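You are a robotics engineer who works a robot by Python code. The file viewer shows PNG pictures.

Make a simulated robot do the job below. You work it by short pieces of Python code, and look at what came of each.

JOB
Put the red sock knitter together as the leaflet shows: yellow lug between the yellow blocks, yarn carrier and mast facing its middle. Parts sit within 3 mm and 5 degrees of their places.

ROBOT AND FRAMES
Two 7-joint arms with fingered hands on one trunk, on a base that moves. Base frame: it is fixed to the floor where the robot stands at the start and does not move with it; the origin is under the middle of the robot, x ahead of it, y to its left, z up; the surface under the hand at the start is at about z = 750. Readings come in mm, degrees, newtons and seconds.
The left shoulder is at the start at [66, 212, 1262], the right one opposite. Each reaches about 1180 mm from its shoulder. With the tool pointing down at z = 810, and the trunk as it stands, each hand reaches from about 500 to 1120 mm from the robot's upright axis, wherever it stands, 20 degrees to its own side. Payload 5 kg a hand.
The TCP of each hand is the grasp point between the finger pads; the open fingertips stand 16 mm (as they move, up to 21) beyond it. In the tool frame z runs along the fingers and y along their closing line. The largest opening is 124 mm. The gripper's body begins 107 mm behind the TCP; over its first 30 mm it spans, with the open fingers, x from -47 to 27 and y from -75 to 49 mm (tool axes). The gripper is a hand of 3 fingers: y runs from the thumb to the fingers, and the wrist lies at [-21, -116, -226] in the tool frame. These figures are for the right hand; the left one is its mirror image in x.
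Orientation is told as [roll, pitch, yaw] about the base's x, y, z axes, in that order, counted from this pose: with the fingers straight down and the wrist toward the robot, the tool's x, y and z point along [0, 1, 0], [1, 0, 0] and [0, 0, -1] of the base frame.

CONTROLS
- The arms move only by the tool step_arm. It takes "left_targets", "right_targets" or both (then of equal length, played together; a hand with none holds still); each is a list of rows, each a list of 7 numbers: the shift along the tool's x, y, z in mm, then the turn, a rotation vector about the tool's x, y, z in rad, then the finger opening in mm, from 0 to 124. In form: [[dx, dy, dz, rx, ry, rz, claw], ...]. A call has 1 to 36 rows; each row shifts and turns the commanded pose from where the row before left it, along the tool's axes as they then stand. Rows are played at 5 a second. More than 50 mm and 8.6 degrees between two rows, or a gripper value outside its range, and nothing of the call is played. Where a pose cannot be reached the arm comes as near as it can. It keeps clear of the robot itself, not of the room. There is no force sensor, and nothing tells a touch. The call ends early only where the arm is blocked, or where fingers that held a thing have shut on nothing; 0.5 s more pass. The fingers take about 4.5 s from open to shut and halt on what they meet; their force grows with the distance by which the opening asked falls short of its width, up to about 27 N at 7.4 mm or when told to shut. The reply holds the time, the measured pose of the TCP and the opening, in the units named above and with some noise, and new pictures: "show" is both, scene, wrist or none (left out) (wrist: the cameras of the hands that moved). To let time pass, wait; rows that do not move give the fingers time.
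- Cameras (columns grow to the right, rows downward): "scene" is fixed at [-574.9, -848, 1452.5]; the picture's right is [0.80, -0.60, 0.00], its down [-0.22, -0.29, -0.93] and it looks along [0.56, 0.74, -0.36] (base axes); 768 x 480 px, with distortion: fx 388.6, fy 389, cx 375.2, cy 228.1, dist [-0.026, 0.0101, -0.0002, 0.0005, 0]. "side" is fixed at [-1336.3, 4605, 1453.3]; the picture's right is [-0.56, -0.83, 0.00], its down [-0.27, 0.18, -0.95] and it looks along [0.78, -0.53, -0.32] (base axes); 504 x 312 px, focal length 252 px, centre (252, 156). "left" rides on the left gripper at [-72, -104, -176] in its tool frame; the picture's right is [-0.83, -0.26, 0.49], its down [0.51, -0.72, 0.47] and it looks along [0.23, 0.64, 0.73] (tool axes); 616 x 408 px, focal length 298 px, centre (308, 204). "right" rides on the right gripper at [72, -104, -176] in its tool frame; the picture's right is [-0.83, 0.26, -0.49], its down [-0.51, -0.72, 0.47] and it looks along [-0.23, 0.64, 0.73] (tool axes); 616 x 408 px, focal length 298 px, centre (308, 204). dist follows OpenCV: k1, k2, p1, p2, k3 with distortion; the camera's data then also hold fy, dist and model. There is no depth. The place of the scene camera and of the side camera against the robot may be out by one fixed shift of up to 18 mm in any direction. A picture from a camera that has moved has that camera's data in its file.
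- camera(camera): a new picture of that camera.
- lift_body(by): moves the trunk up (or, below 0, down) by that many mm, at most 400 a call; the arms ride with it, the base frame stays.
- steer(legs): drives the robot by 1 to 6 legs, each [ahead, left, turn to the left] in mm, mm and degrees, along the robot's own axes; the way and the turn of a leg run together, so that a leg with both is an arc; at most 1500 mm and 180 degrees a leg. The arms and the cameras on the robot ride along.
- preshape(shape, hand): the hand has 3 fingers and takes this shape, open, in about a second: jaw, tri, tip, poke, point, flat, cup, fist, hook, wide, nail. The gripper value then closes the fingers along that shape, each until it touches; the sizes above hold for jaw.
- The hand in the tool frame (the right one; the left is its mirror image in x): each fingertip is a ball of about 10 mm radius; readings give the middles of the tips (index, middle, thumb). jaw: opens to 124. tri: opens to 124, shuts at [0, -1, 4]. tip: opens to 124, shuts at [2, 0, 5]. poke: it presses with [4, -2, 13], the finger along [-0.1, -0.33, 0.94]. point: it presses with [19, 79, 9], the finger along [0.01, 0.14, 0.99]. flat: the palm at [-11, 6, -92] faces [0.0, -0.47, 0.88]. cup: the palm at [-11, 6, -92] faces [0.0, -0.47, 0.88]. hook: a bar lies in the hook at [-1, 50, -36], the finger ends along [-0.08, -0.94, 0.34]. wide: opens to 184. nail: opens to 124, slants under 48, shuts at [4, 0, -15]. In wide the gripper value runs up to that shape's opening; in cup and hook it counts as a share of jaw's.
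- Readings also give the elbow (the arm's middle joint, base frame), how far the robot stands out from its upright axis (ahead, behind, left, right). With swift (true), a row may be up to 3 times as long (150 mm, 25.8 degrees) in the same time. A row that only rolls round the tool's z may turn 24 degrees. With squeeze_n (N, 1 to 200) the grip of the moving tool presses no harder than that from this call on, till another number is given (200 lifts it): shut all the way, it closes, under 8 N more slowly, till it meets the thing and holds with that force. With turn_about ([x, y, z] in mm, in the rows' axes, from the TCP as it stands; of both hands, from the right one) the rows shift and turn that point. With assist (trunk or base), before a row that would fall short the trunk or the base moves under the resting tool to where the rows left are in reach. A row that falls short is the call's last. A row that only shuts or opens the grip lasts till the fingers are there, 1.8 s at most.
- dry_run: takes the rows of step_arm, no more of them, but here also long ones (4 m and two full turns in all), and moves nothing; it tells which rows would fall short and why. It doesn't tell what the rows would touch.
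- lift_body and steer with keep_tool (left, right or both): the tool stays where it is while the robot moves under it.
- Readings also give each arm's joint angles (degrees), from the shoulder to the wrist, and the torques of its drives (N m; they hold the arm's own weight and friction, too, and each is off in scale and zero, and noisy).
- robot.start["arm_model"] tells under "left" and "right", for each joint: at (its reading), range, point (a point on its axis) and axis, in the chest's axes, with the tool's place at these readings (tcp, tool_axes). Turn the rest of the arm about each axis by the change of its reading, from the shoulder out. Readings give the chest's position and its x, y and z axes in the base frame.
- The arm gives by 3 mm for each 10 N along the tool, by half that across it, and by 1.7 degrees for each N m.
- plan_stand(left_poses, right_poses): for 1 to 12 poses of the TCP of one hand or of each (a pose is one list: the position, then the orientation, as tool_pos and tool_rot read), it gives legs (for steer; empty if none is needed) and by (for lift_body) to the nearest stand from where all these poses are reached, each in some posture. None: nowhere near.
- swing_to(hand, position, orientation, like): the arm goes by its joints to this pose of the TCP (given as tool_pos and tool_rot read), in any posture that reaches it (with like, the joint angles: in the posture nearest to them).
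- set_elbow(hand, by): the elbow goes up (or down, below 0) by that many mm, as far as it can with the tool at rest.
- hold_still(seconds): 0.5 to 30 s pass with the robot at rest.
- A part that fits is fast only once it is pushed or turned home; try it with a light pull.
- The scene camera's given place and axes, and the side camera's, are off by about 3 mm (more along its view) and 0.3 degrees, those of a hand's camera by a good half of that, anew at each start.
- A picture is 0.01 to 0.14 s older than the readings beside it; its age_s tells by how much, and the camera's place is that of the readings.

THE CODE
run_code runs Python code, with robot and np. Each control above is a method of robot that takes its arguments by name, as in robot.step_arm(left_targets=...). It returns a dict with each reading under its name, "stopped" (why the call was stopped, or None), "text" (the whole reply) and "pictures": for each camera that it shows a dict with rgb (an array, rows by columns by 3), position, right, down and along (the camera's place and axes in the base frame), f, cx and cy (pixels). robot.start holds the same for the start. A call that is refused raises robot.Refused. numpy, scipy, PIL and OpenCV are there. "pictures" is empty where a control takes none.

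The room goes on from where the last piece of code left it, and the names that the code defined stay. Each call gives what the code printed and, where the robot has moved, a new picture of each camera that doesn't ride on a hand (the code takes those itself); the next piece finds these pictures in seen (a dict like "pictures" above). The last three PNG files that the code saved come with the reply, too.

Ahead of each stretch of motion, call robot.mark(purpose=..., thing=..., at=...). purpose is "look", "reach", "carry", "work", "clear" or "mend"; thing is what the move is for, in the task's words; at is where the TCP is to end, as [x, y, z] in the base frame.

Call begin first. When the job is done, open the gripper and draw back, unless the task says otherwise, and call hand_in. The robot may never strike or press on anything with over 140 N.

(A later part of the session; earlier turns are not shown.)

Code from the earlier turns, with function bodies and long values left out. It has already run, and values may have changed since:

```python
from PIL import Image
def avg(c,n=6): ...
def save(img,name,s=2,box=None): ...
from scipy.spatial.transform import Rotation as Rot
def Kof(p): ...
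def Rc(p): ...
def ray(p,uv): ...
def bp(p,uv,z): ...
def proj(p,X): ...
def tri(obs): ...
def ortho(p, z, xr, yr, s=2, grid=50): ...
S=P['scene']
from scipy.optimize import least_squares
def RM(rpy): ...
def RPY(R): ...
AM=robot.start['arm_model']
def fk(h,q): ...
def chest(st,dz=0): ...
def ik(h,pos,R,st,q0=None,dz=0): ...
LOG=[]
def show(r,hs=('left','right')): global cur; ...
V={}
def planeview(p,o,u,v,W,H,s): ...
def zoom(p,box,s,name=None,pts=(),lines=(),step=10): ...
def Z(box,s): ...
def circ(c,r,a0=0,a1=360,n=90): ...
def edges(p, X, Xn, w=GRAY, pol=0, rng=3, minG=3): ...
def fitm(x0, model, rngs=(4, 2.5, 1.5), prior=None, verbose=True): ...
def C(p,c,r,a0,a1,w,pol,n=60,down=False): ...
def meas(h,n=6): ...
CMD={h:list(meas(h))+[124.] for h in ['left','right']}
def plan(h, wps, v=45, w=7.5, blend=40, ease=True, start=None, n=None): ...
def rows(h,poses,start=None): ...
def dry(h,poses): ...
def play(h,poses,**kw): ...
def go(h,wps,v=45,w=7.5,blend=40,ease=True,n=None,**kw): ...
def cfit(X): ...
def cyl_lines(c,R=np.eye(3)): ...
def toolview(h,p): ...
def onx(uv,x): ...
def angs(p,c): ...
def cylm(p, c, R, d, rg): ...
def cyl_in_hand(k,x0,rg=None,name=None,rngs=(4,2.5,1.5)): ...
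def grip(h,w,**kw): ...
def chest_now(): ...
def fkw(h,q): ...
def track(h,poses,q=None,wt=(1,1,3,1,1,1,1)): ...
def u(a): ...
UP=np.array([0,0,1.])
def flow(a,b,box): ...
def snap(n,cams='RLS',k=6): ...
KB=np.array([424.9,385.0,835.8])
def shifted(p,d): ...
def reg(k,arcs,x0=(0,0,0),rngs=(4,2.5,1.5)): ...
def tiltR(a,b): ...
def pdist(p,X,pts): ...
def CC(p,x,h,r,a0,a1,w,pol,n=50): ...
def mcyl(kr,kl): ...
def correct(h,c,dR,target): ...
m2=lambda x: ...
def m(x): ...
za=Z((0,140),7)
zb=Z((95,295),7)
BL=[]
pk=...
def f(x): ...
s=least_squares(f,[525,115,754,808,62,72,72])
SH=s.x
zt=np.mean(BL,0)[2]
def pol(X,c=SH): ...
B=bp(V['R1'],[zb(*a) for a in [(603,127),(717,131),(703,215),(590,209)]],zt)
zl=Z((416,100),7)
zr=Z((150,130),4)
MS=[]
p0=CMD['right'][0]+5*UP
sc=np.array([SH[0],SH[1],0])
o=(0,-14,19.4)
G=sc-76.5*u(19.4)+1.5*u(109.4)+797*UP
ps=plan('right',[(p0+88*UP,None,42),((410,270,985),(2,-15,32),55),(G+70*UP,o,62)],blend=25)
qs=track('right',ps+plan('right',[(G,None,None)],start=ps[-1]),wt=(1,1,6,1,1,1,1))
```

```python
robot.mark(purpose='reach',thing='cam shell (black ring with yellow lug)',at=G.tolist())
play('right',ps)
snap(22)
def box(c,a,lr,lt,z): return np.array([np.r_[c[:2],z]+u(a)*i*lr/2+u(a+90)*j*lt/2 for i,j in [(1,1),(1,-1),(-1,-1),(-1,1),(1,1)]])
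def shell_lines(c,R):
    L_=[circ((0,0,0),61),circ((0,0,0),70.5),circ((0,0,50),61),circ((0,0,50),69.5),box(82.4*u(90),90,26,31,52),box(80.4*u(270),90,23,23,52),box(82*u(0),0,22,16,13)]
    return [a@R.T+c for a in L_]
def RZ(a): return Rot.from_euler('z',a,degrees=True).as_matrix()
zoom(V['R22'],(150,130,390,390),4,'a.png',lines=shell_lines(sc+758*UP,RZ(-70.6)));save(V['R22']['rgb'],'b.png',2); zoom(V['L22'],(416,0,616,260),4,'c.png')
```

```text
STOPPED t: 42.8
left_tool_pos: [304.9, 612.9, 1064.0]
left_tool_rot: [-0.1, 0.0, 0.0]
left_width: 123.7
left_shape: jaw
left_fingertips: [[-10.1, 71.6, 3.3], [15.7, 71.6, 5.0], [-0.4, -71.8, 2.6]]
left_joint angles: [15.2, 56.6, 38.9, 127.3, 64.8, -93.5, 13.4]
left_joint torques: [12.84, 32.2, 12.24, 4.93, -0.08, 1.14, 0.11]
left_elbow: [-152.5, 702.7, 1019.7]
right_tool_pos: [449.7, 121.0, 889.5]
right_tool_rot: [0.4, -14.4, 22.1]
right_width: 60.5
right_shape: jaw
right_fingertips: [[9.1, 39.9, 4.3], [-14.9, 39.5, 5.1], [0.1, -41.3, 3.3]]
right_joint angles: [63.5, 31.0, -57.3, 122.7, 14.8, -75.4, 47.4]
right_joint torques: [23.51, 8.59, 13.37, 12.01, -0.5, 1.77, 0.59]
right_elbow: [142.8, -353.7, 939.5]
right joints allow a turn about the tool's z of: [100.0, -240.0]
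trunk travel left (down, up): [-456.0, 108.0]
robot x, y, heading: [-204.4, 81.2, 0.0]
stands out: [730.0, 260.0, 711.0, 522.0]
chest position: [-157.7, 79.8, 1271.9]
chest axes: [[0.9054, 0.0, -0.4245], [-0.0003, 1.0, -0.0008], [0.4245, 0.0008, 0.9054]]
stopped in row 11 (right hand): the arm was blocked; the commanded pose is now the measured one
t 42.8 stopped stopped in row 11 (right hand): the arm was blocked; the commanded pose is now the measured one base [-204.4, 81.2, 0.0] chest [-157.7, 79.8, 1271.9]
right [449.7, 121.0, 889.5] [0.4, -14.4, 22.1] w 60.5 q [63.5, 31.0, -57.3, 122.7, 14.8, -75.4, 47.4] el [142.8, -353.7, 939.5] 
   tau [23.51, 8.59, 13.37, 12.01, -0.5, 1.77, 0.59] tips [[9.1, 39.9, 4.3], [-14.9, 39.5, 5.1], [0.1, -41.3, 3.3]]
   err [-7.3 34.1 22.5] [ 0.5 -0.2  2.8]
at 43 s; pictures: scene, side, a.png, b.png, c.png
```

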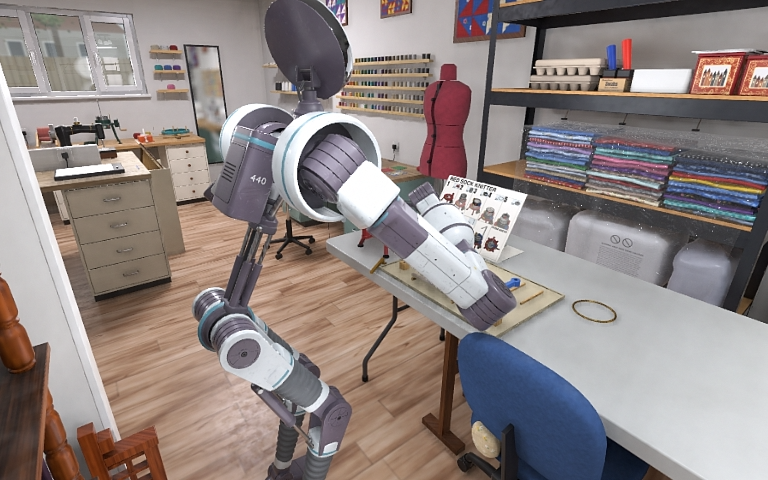

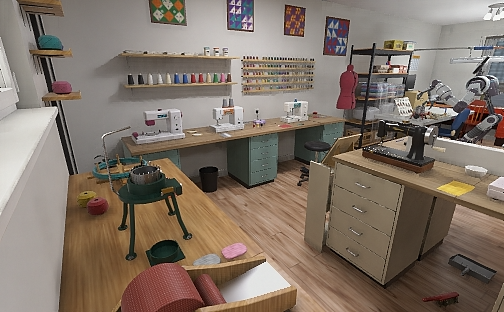

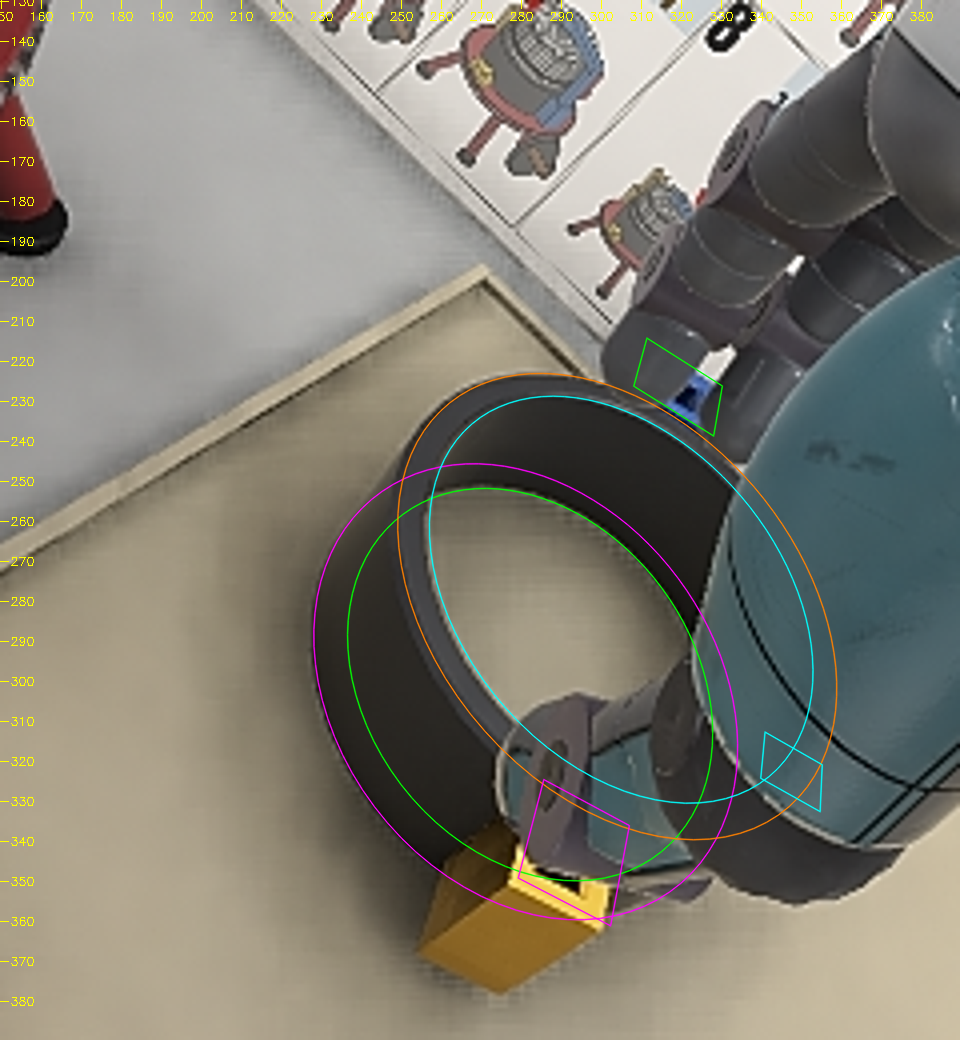

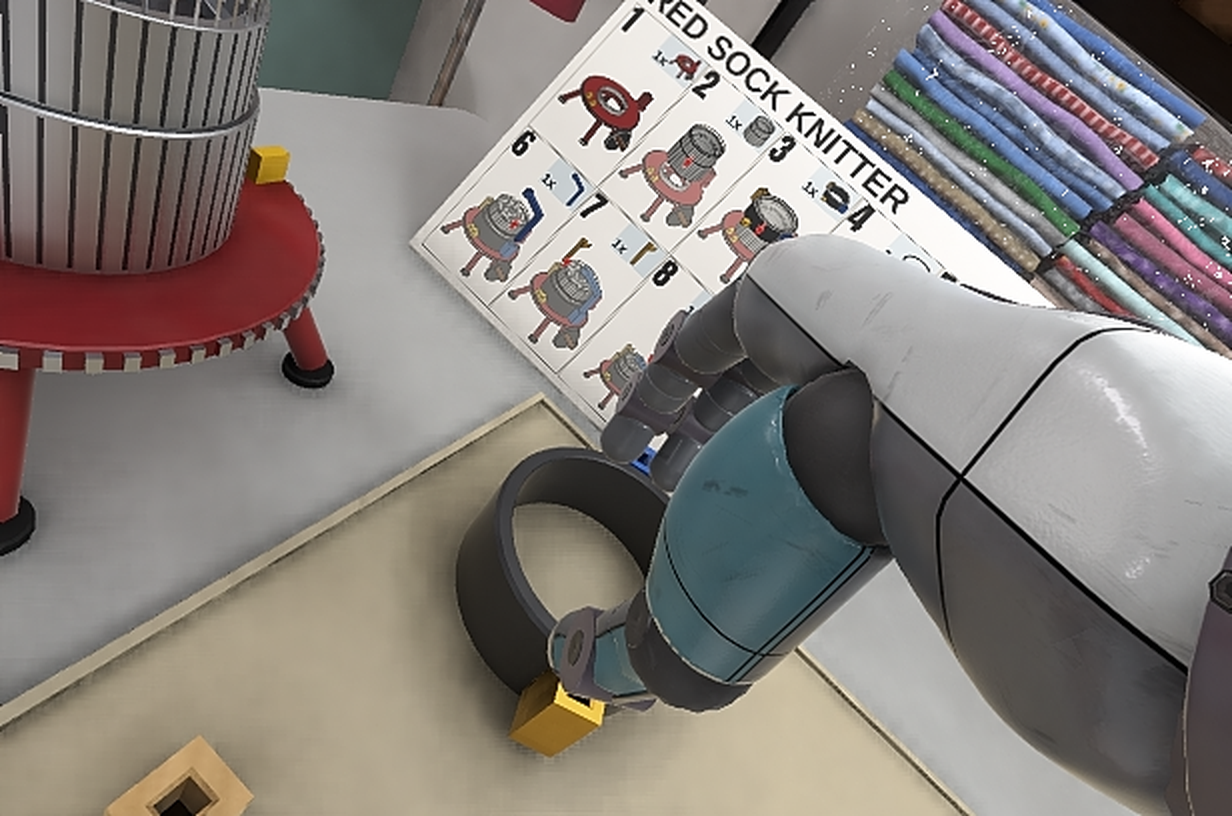

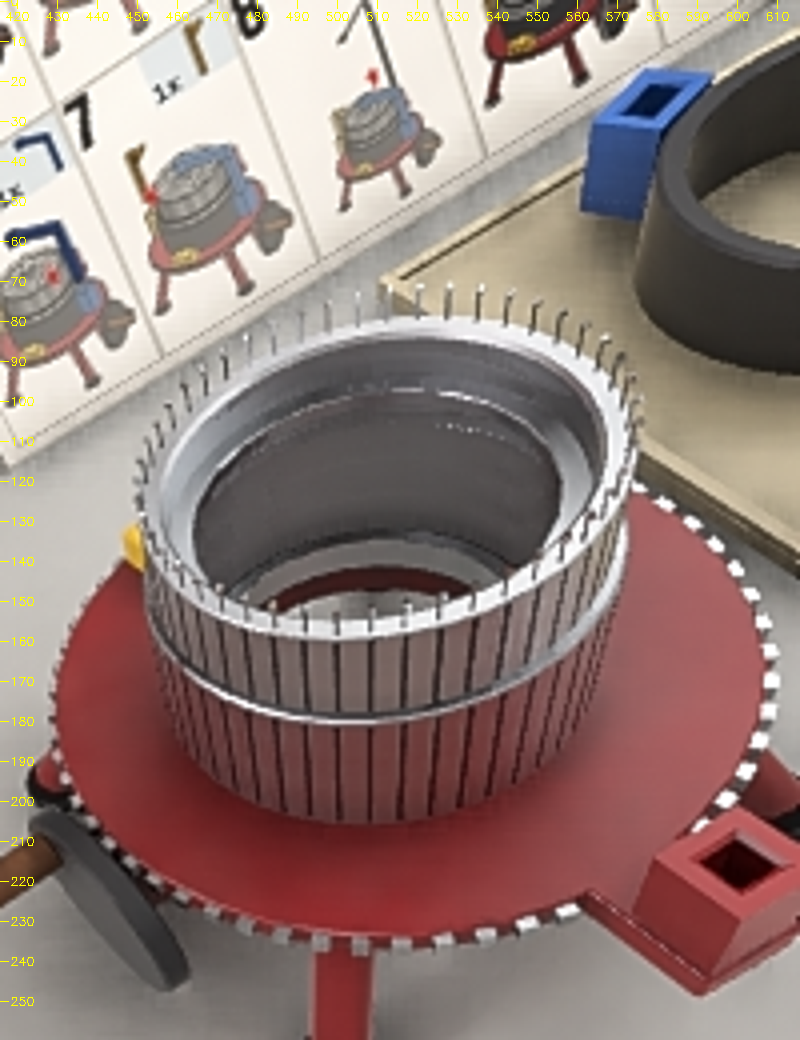

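```python
CMD['right']=[np.array(cur['right_tool_pos']),RM(cur['right_tool_rot']),62.]
print('chair',flow('S1','S22',(450,335,620,480)),'blue',flow('S1','S22',(508,274,524,290)))
el=fkw('right',cur['right_joint angles'])[2]
zoom(V['S22'],(430,240,590,400),6,'a.png',pts=[el[3],el[4]],lines=[np.array([el[3],el[3]-80*UP])])
zoom(V['S1'],(430,240,590,400),6,'b.png')
for uv in [(470,333),(482,332),(500,338),(540,360),(580,390)]:
    d=ray(S,uv)[0]; print(uv,[S['position']+d*(xx-S['position'][0])/d[0] for xx in (120,150,180)])
```

```text
chair ((-0.0008190637133367318, -0.001159215794643842), 0.9978098788831777) blue ((-0.13143979900516456, 0.1809346158152465), 0.9371199801069051)
(470, 333) [array([ 120. , -332.8,  838.6]), array([ 150. , -310.5,  812.1]), array([ 180. , -288.3,  785.6])]
(482, 332) [array([ 120. , -368.1,  862.4]), array([ 150. , -347.4,  836.9]), array([ 180. , -326.7,  811.4])]
(500, 338) [array([ 120. , -419.6,  875.3]), array([ 150. , -401.1,  850.4]), array([ 180. , -382.6,  825.5])]
(540, 360) [array([ 120. , -523.1,  879.5]), array([ 150. , -509.1,  854.8]), array([ 180., -495.,  830.])]
(580, 390) [array([ 120. , -614.4,  865. ]), array([ 150. , -604.3,  839.6]), array([ 180. , -594.2,  814.3])]
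at 43 s; pictures: a.png, b.png
```

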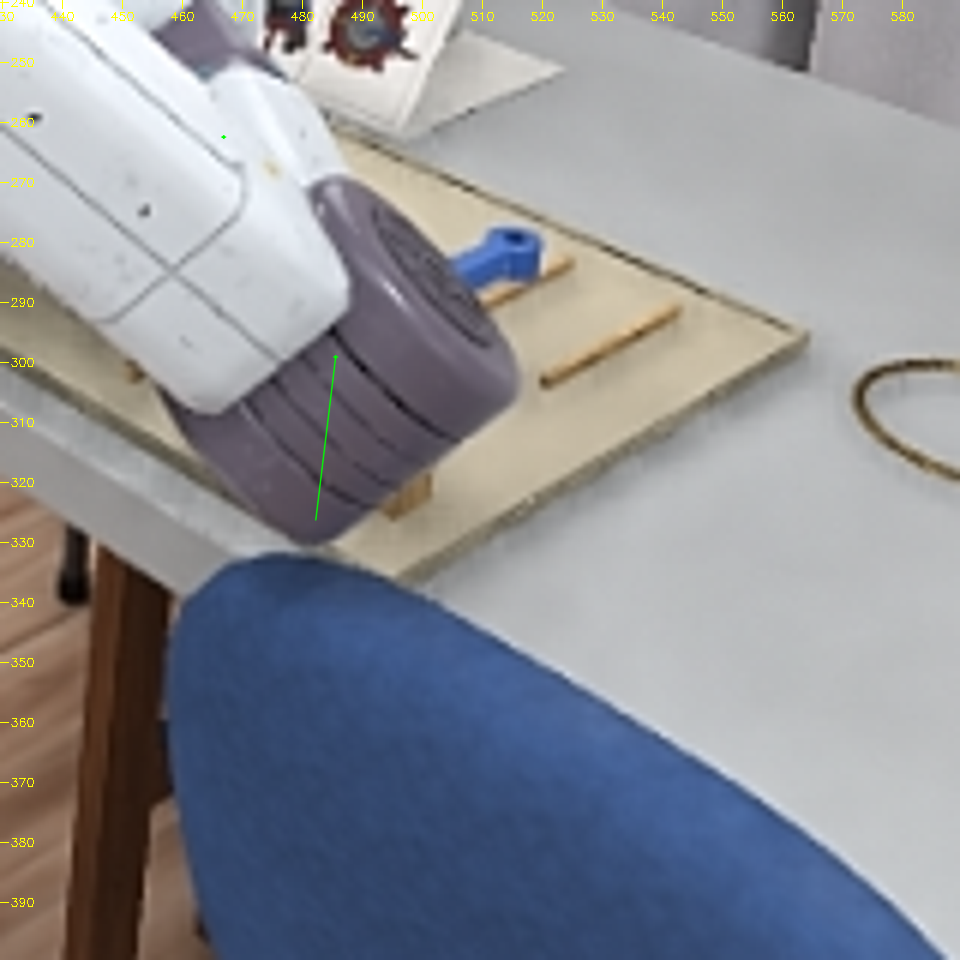

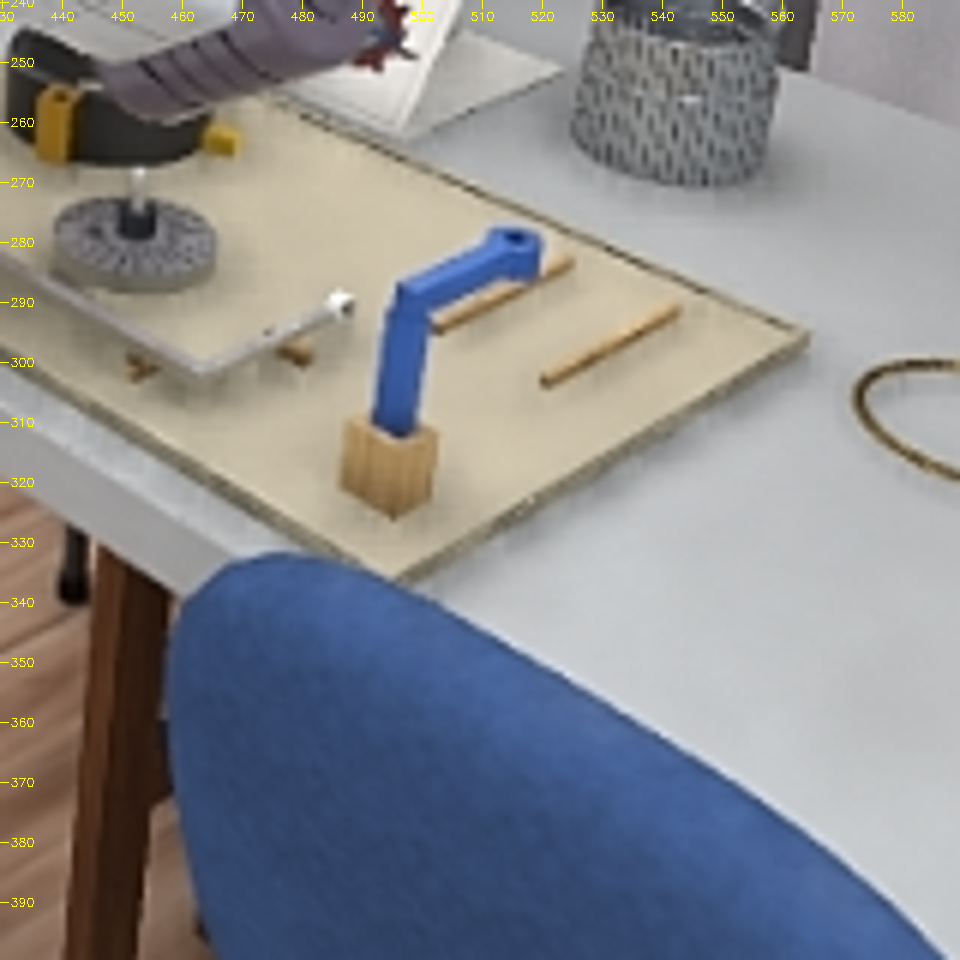

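```python
def pose_of(l,h): return (np.array(l[h+'_tool_pos']),RM(l[h+'_tool_rot']),0)
for a,b in zip(LOG[1:-1],LOG[2:]):
    if np.linalg.norm(np.array(a['right_tool_pos'])-b['right_tool_pos'])>60:
        ps_=plan('right',[pose_of(b,'right')],start=pose_of(a,'right'))
        q=track('right',ps_,a['right_joint angles'],wt=[1]*7)[-1]
        print(b['t'],np.array(b['right_joint angles'])-q,np.array(b['right_elbow'])-fkw('right',q)[2][3])
def elbow_q(h,q,by):
    p,R,pts=fkw(h,q); z=pts[3][2]+by
    def f(q):
        a,b,c=fkw(h,q); return np.r_[a-p,Rot.from_matrix(b@R.T).as_rotvec()*300,c[3][2]-z]
    return least_squares(f,np.array(q,float)).x
def pred(h,ps,q=None,every=3):
    qs=track(h,ps,q,wt=[1]*7); rg=np.array(AM[h]['range'])
    for i,q in enumerate(qs):
        if i%every==every-1 or i==len(qs)-1:
            a,b,c=fkw(h,q); print(i,'tcp',ps[i][0].round(),'q',q.round(),'el',c[3].round(),'wr',c[5].round(),'margin',round(min((q-rg[:,0]).min(),(rg[:,1]-q).min())),'err',round(np.linalg.norm(a-ps[i][0]),1))
    return qs[-1]
q1=elbow_q('right',cur['right_joint angles'],150)
Gf=KB*[1,1,0]-76.5*u(96.5)+953*UP
q2=pred('right',plan('right',[(G+50*UP,o,62),(G,None,None),(G+150*UP,None,None),(Gf+50*UP,(0,-14,96.5),None),(Gf,None,None)],blend=0),q1)
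```

```text
5.7 [ 1.8  2.5 -5.7 -0.1  4.3  1.3  2.9] [  1.9 -17.8  13.5]
7.4 [-0.2 -0.2  0.7  0.5 -0.5 -0.4 -0.3] [ 1.3  1.3 -4.3]
10.7 [ 0.2  0.4 -0.5  0.5  0.3 -0.1  0.5] [ 0.8 -2.   0.6]
13.4 [-0.3 -0.2  0.7  0.3 -0.2 -0.5 -0.3] [ 0.4 -0.6 -3.8]
21.9 [ 0.1  0.1  0.   0.3 -0.1 -0.3  0.2] [-2.3  1.2  1.1]
24.5 [-0.4 -0.1  0.8  0.4 -0.3 -0.6 -0.1] [-1.5  0.3 -1.6]
30.7 [ 0.2  0.   0.1  0.2  0.1 -0.3  0. ] [ 2.6  0.3 -2.5]
33.9 [ 0.6  0.2 -0.5  0.2  0.3  0.1  0.4] [2.2 0.  3.4]
42.8 [ 0.   0.  -0.1  0.4 -0.2 -0.5  0.3] [ 2.7 -1.3 -2.6]
2 tcp [457.  87. 817.] q [ 84.  40. -89. 118.  12. -64.  74.] el [ 194. -413. 1064.] wr [ 307.   11. 1008.] margin 26 err 0.0
5 tcp [457.  87. 905.] q [ 90.  41. -85. 124.  21. -69.  71.] el [ 210. -421. 1107.] wr [ 307.   11. 1096.] margin 20 err 0.0
8 tcp [453. 128. 957.] q [ 97.  40. -85. 123.  33. -60.  59.] el [ 229. -415. 1143.] wr [ 326.   18. 1148.] margin 21 err 0.0
11 tcp [446. 190. 973.] q [103.  37. -88. 117.  51. -44.  37.] el [ 257. -388. 1177.] wr [ 368.   41. 1164.] margin 27 err 0.0
14 tcp [440. 251. 988.] q [106.  30. -90. 107.  81. -37.   1.] el [ 288. -339. 1197.] wr [ 421.   84. 1179.] margin 37 err 0.0
17 tcp [434. 309. 996.] q [102.  20. -83.  95. 103. -48. -32.] el [ 310. -266. 1165.] wr [ 474.  146. 1186.] margin 43 err 0.0
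19 tcp [434. 309. 953.] q [ 99.  20. -84.  93. 102. -46. -35.] el [ 305. -264. 1142.] wr [ 474.  146. 1144.] margin 43 err 0.0
at 43 s; pictures: none, as the robot has not moved
```

```python
robot.mark(purpose='mend',thing='elbow clear of the chair',at=cur['right_tool_pos'])
r=robot.set_elbow(hand='right',by=150); show(r,['right'])
def est(h):
    p,R,_=fkw(h,cur[h+'_joint angles']); return (p+np.array(cur[h+'_tool_pos']))/2,Rot.from_matrix([R,RM(cur[h+'_tool_rot'])]).mean().as_matrix()
print(est('right')[0],CMD['right'][0])
CMD['right'][0]=(CMD['right'][0]+np.array(cur['right_tool_pos']))/2
G=sc-77*u(19.4)+1.5*u(109.4)+796*UP
robot.mark(purpose='reach',thing='cam shell (black ring with yellow lug)',at=G.tolist())
ps=plan('right',[(G+52*UP,o,62),(G,None,None)],v=28,blend=25); pred('right',ps)
r=play('right',ps)
if not r['stopped']:
    snap(23,'R',4)
    zoom(V['R23'],(180,110,420,370),4,'a.png',lines=shell_lines(sc+758*UP,RZ(-70.6))); save(V['R23']['rgb'],'b.png',2)
```

```text
t 44.5 stopped None base [-204.5, 81.1, 0.0] chest [-157.0, 79.7, 1271.8]
right [448.2, 120.7, 891.3] [0.5, -14.6, 21.9] w 60.8 q [88.4, 37.9, -85.5, 122.7, 18.4, -68.7, 70.8] el [216.8, -398.6, 1085.4] 
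   tau [30.53, 6.84, 16.95, 7.98, -0.49, 1.17, 0.45] tips [[9.1, 39.9, 4.3], [-14.9, 39.5, 5.1], [0.1, -41.3, 3.3]]
[448.  121.5 891.2] [449.7 121.  889.5]
2 tcp [456.  90. 848.] q [ 85.  40. -87. 121.  15. -66.  72.] el [ 199. -415. 1073.] wr [ 306.   14. 1039.] margin 23 err 0.0
5 tcp [457.  87. 796.] q [ 82.  40. -88. 117.  10. -62.  74.] el [ 187. -411. 1049.] wr [306.  11. 987.] margin 27 err 0.0
t 46.0 stopped None base [-204.5, 81.1, 0.0] chest [-156.3, 79.4, 1270.5]
right [456.1, 87.4, 797.2] [0.2, -13.9, 19.4] w 60.8 q [82.3, 39.9, -88.5, 117.1, 10.0, -62.5, 74.1] el [190.1, -409.4, 1053.3] 
   tau [29.08, 7.58, 15.23, 8.27, -0.6, 1.39, 0.89] tips [[9.1, 39.9, 4.3], [-14.9, 39.5, 5.1], [0.1, -41.3, 3.3]]
   err [-0.5  0.7  1.2] [0.1 0.2 0. ]
at 46 s; pictures: scene, side, a.png, b.png
```

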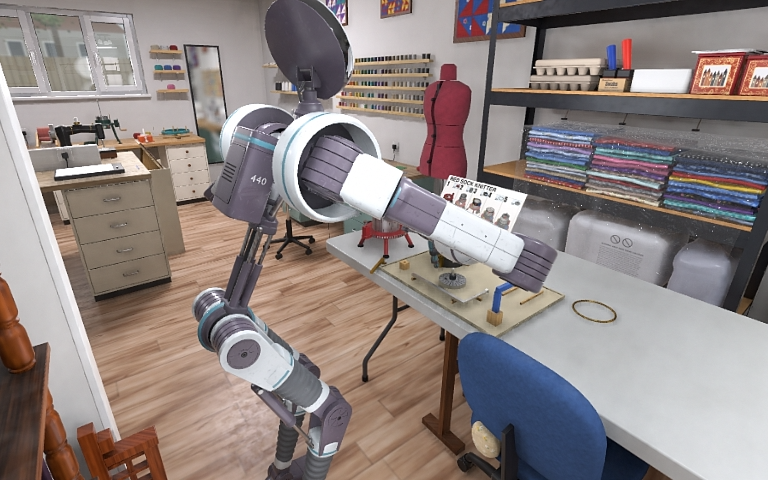

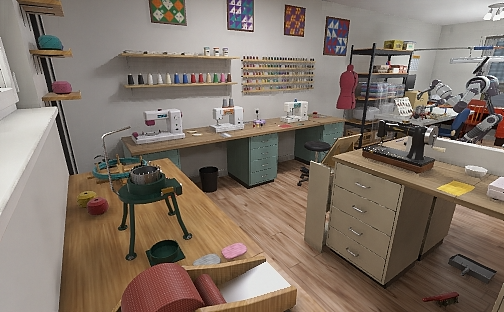

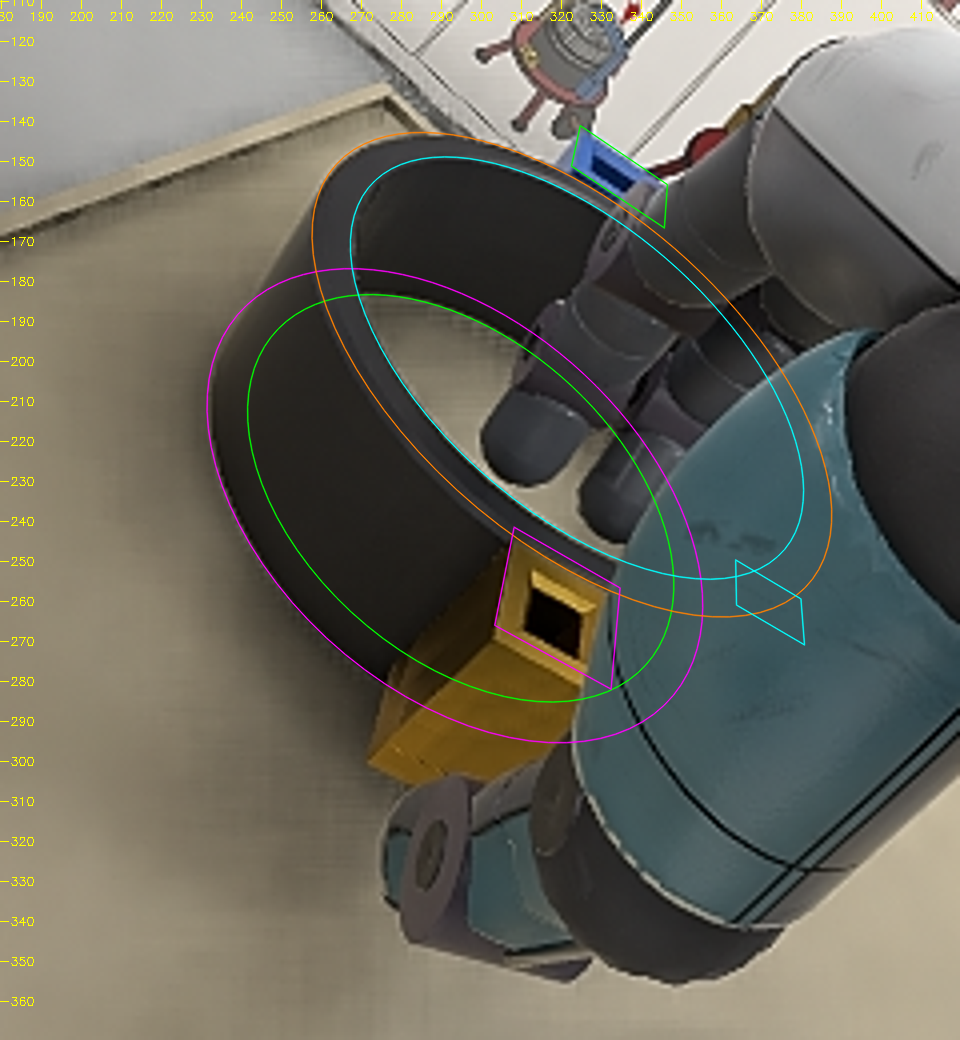

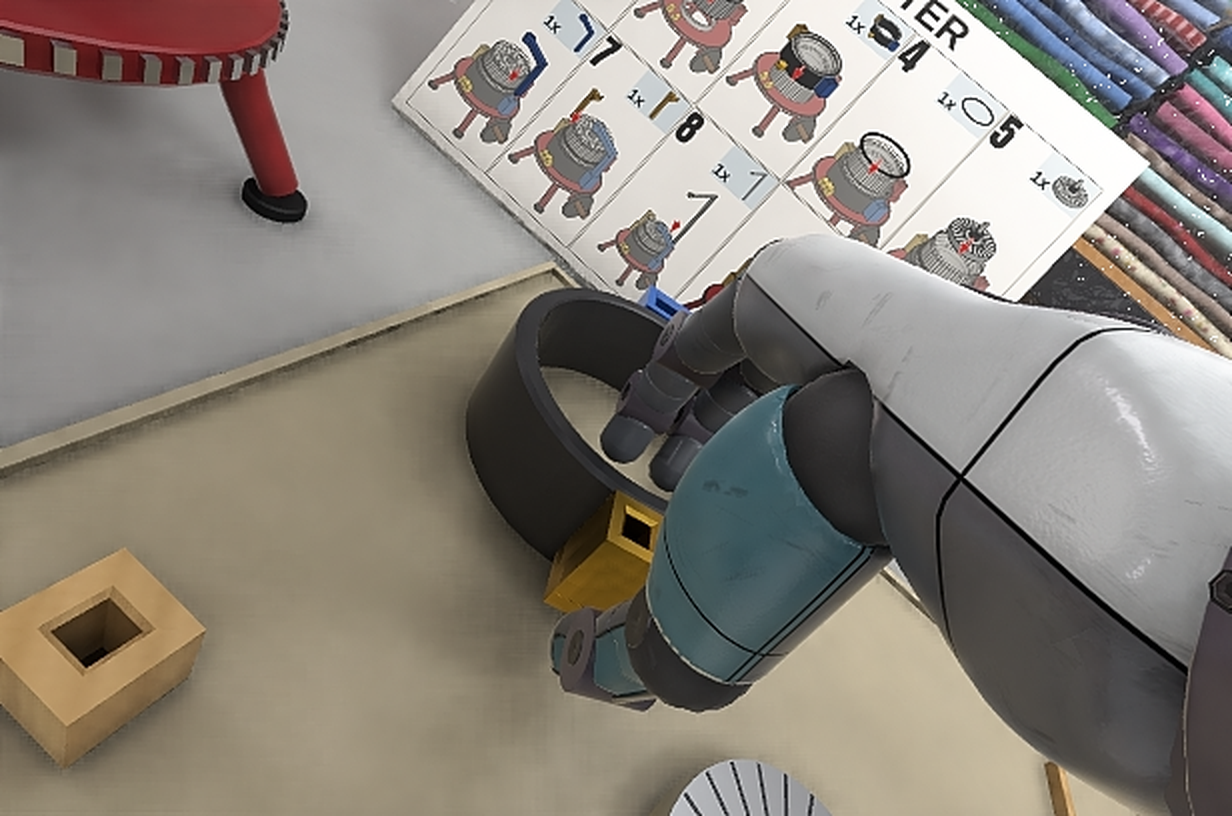

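```python
grip('right',0); snap(24,'R',4)
robot.mark(purpose='carry',thing='cam shell (black ring with yellow lug)',at=Gf.tolist())
go('right',[(G+16*UP,None,None)],n=3); snap(25,'RL',4)
Rt=RM(o); ct=Rt.T@(sc+758*UP-G-[0,0.5,1])
for k,n in [('R24','a.png'),('R25','b.png')]: zoom(toolview('right',V[k]),(200,120,400,330),5,n,lines=shell_lines(ct,Rt.T@RZ(-70.6)))
```

```text
t 48.3 stopped None base [-204.5, 81.1, 0.0] chest [-156.3, 79.4, 1270.5]
right [455.7, 87.3, 796.7] [0.0, -13.8, 19.3] w 26.6 q [82.4, 39.8, -88.5, 117.1, 10.3, -62.6, 74.0] el [191.2, -411.3, 1053.4] 
   tau [32.83, 6.94, 17.9, 7.26, -0.98, 1.27, 0.69] tips [[9.4, 19.8, 4.8], [-15.5, 20.3, 5.0], [0.8, -26.3, 2.7]]
   err [-0.9  0.6  0.7] [-0.1  0.2 -0.1]
t 49.8 stopped None base [-204.5, 81.1, 0.0] chest [-156.0, 78.2, 1270.6]
right [454.4, 87.2, 812.8] [-0.1, -13.8, 19.0] w 25.8 q [83.0, 40.0, -87.6, 118.6, 11.3, -64.5, 73.5] el [194.8, -414.2, 1055.7] 
   tau [33.47, 7.42, 19.61, 11.82, -1.74, 1.64, 0.76] tips [[8.3, 20.6, 5.5], [-15.8, 22.3, 4.4], [0.8, -26.3, 2.7]]
   err [-2.2  0.5  0.8] [-0.2  0.2 -0.4]
at 50 s; pictures: scene, side, a.png, b.png
```

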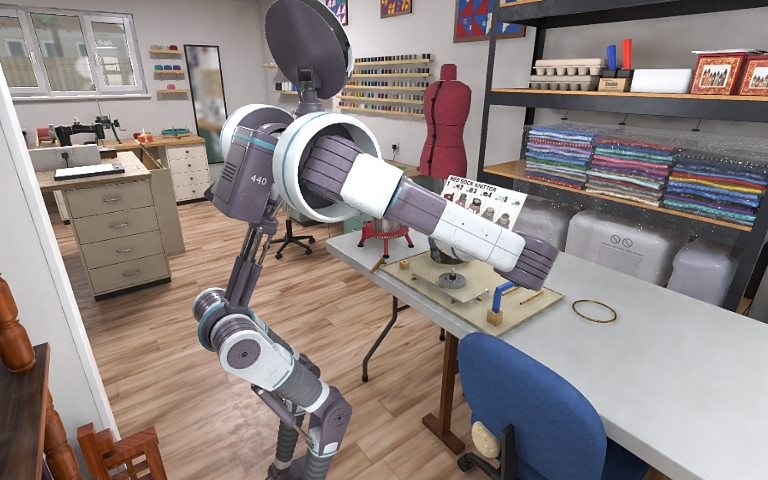

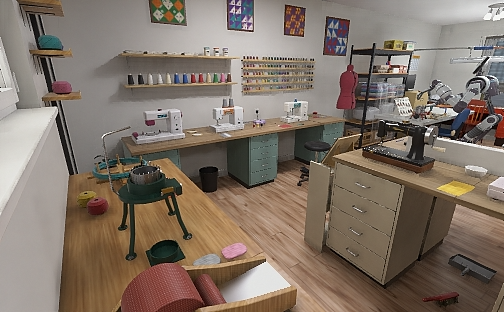

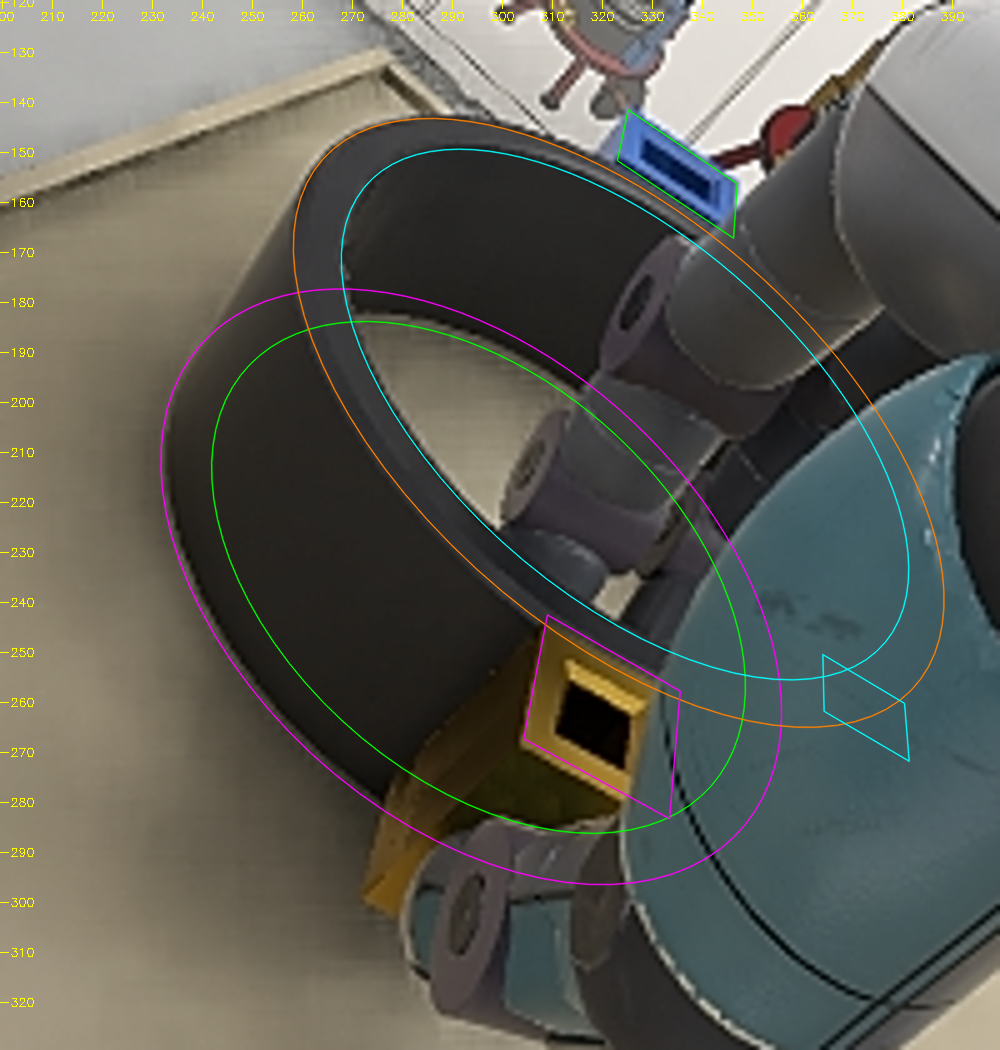

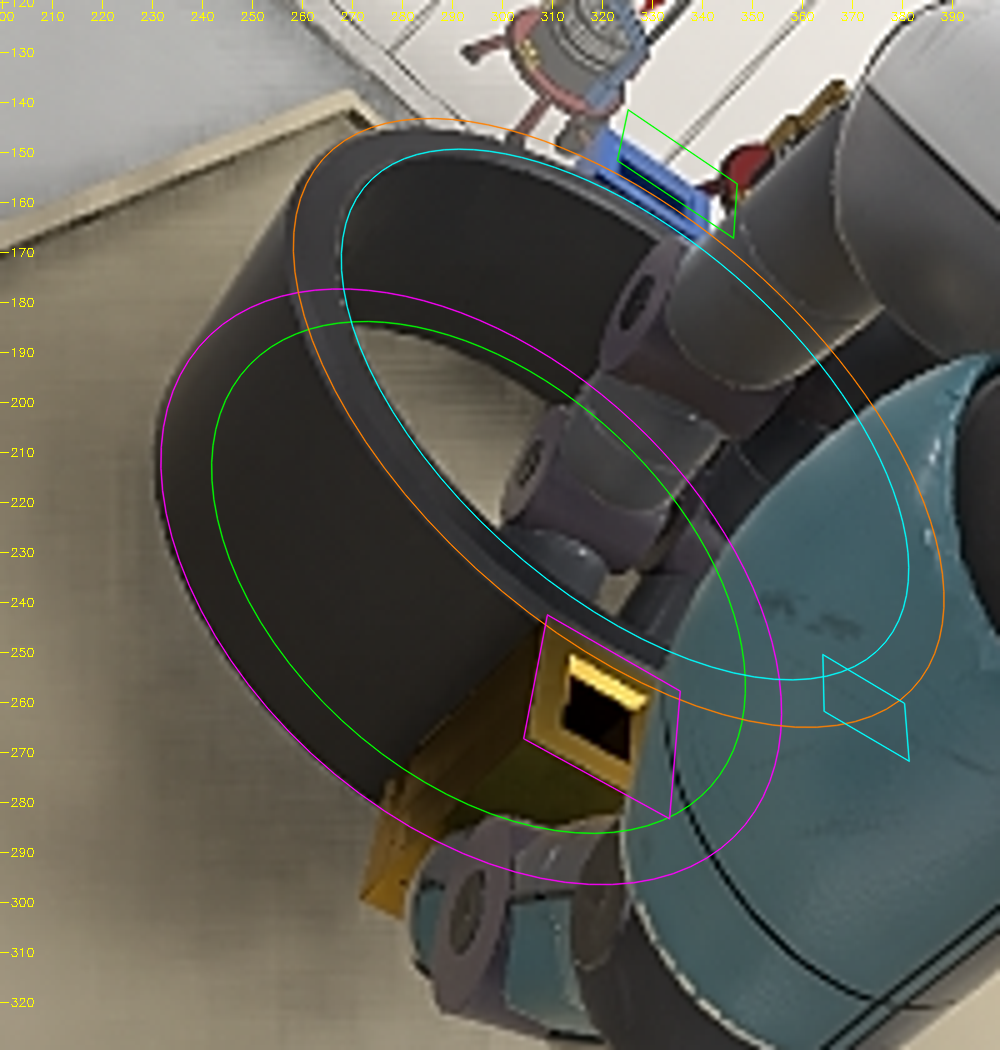

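```python
go('right',[(G+55*UP,(0,-17,22),None)],n=5); snap(26,'RL',4)
print(flow('R25','R26',(260,175,310,240)),flow('R25','R26',(300,235,330,280)))
zoom(toolview('right',V['R26']),(200,120,400,330),5,'a.png',lines=shell_lines(ct,Rt.T@RZ(-70.6)))
Gh=KB*[1,1,0]-77*u(96.5)+1.5*u(186.5)+995*UP
ps=plan('right',[((455,100,900),(0,-17,32),None),((445,160,1005),(0,-17,62),None),(Gh+8*UP,(0,-17,96.5),None)],v=28,w=5)
pred('right',ps);dry('right',ps)
for p,R,_ in ps:
    c=p+R@ct; print(c,round(np.hypot(*(c-KB)[:2])),(c+R@Rt.T@u(19.4)*95))
```

```text
t 51.3 stopped None base [-204.5, 81.1, 0.0] chest [-156.1, 78.2, 1271.0]
right [456.4, 86.8, 850.8] [0.1, -16.5, 22.0] w 25.8 q [85.2, 42.1, -87.2, 121.6, 11.8, -62.6, 72.3] el [192.8, -425.5, 1075.1] 
   tau [32.95, 7.08, 20.93, 10.78, -1.82, 1.71, 0.66] tips [[8.3, 20.6, 5.5], [-15.1, 22.2, 5.8], [0.8, -26.3, 2.7]]
   err [-0.2  0.1 -0.2] [-0.1  0.5  0. ]
((0.020609270897878673, 0.6606076964648935), 0.8665514566245441) ((-0.3300450374234014, 0.03674795999005198), 0.8604088937865617)
2 tcp [455. 101. 898.] q [ 91.  44. -88. 123.  21. -55.  64.] el [ 202. -438. 1113.] wr [ 316.  -11. 1080.] margin 21 err 0.0
5 tcp [450. 130. 952.] q [101.  44. -90. 121.  38. -44.  49.] el [ 221. -438. 1169.] wr [ 345.  -14. 1134.] margin 23 err 0.0
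8 tcp [445. 162. 999.] q [111.  41. -95. 117.  61. -33.  28.] el [ 244. -422. 1229.] wr [ 380.   -3. 1181.] margin 27 err 0.0
11 tcp [ 440.  223. 1004.] q [112.  34. -96. 109.  86. -30.  -1.] el [ 278. -371. 1235.] wr [ 419.   46. 1186.] margin 35 err 0.0
14 tcp [ 434.  287. 1003.] q [106.  25. -88.  99. 105. -39. -28.] el [ 305. -304. 1195.] wr [ 460.  111. 1185.] margin 45 err 0.0
16 tcp [ 432.  308. 1003.] q [105.  22. -86.  96. 109. -43. -35.] el [ 313. -278. 1184.] wr [ 473.  135. 1185.] margin 45 err 0.0
dry 17 every row is in reach
right fingertips at the last pose, as now bent (base frame): [[420.0, 330.0, 1005.0], [444.0, 333.0, 1005.0], [434.0, 285.0, 993.0]]
[529.2 118.7 824.2] 286 [616.1 156.8 829.1]
[526.9 127.4 840.2] 277 [611.4 170.4 845.2]
[522.7 140.8 862.8] 263 [603.2 191.  867.8]
[517.5 155.6 882. ] 247 [593.4 212.6 887. ]
[511.7 170.8 899.6] 231 [582.3 234.2 904.6]
[505.4 185.8 917. ] 215 [570.3 255.  922. ]
[498.7 200.3 934.4] 199 [557.3 274.8 939.3]
[491.6 214.6 951.4] 183 [543.6 294.  956.3]
[484.1 230.9 964.5] 165 [529.  314.5 969.5]
[476.2 252.1 969.2] 142 [513.7 339.3 974.2]
[468.  275.7 969.5] 117 [497.9 365.8 974.5]
[459.7 299.1 969.2] 93 [481.6 391.4 974.2]
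[451.1 321.9 968.9] 68 [465.  415.8 973.9]
[442.5 344.1 968.7] 45 [448.2 438.8 973.6]
[433.8 365.8 968.4] 21 [431.3 460.6 973.3]
[428.1 379.9 968.2] 6 [420.  474.4 973.1]
[425.2 386.8 968.1] 2 [414.4 481.1 973. ]
at 51 s; pictures: scene, side, a.png
```

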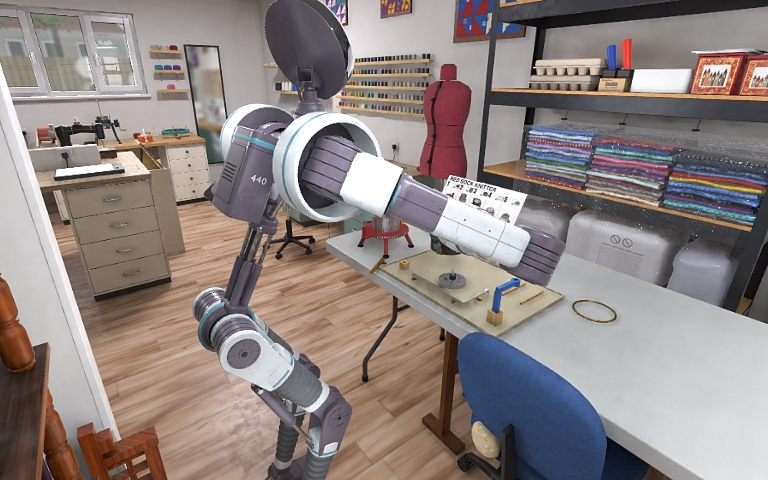

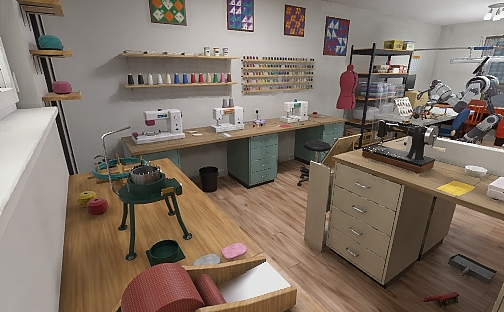

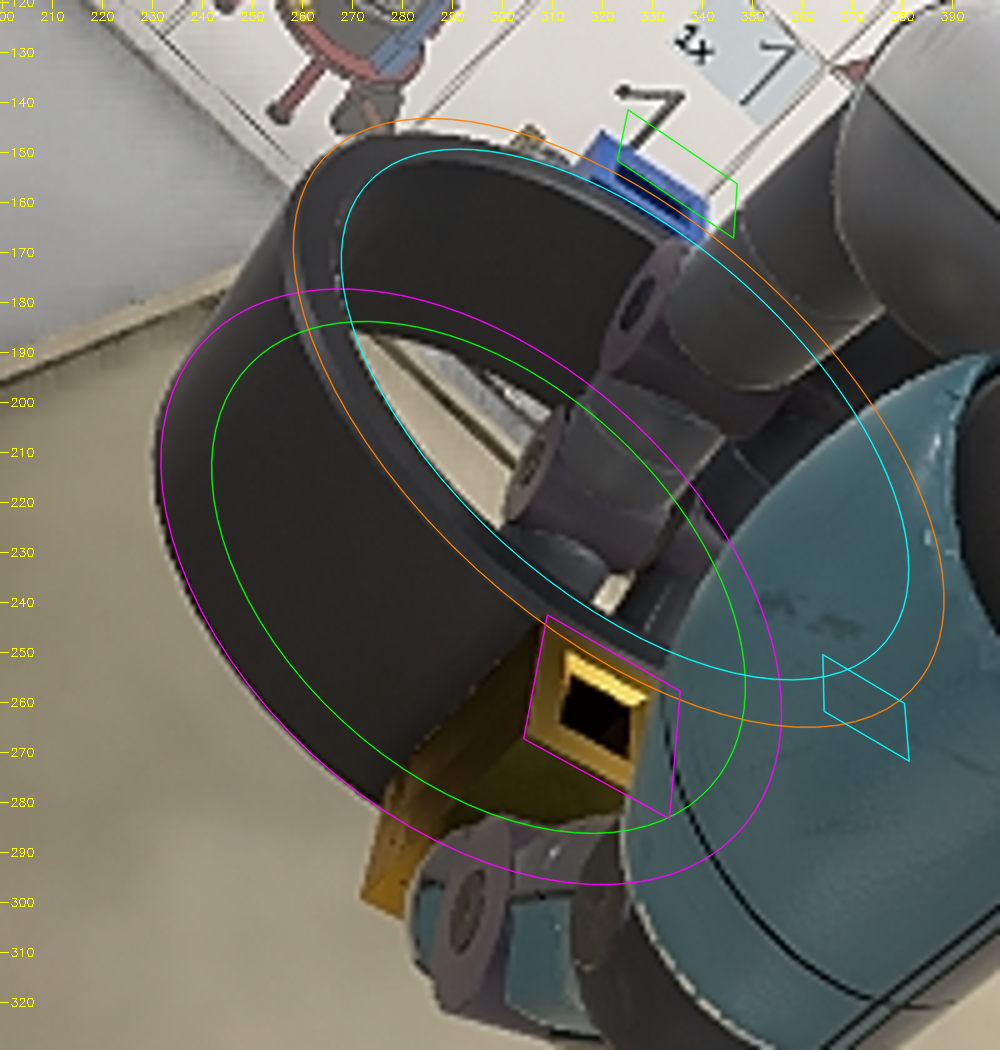

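```python
r=play('right',ps); snap(27)
print(flow('R26','R27',(260,175,310,240)),flow('R26','R27',(300,235,330,280)))
save(V['R27']['rgb'],'a.png',2);zoom(V['L27'],(416,0,616,260),5,'b.png')
```

```text
t 55.1 stopped None base [-204.5, 81.1, 0.0] chest [-156.8, 79.1, 1271.7]
right [433.9, 309.0, 1003.4] [-0.4, -16.8, 96.2] w 25.8 q [107.7, 22.1, -89.8, 95.9, 111.1, -39.7, -36.1] el [313.6, -277.2, 1203.7] 
   tau [43.62, 3.32, 22.77, 3.98, 1.94, 3.1, 0.76] tips [[8.3, 20.6, 5.5], [-15.1, 22.2, 5.8], [0.7, -26.7, 2.9]]
   err [1.8 0.7 0.4] [-0.2 -0.4 -0.4]
((-0.22777981653103296, -0.20135965434572967), 0.6521178092703884) ((0.018154814184141443, 0.39732997352033195), 0.8094929258750678)
at 55 s; pictures: scene, side, a.png, b.png
```

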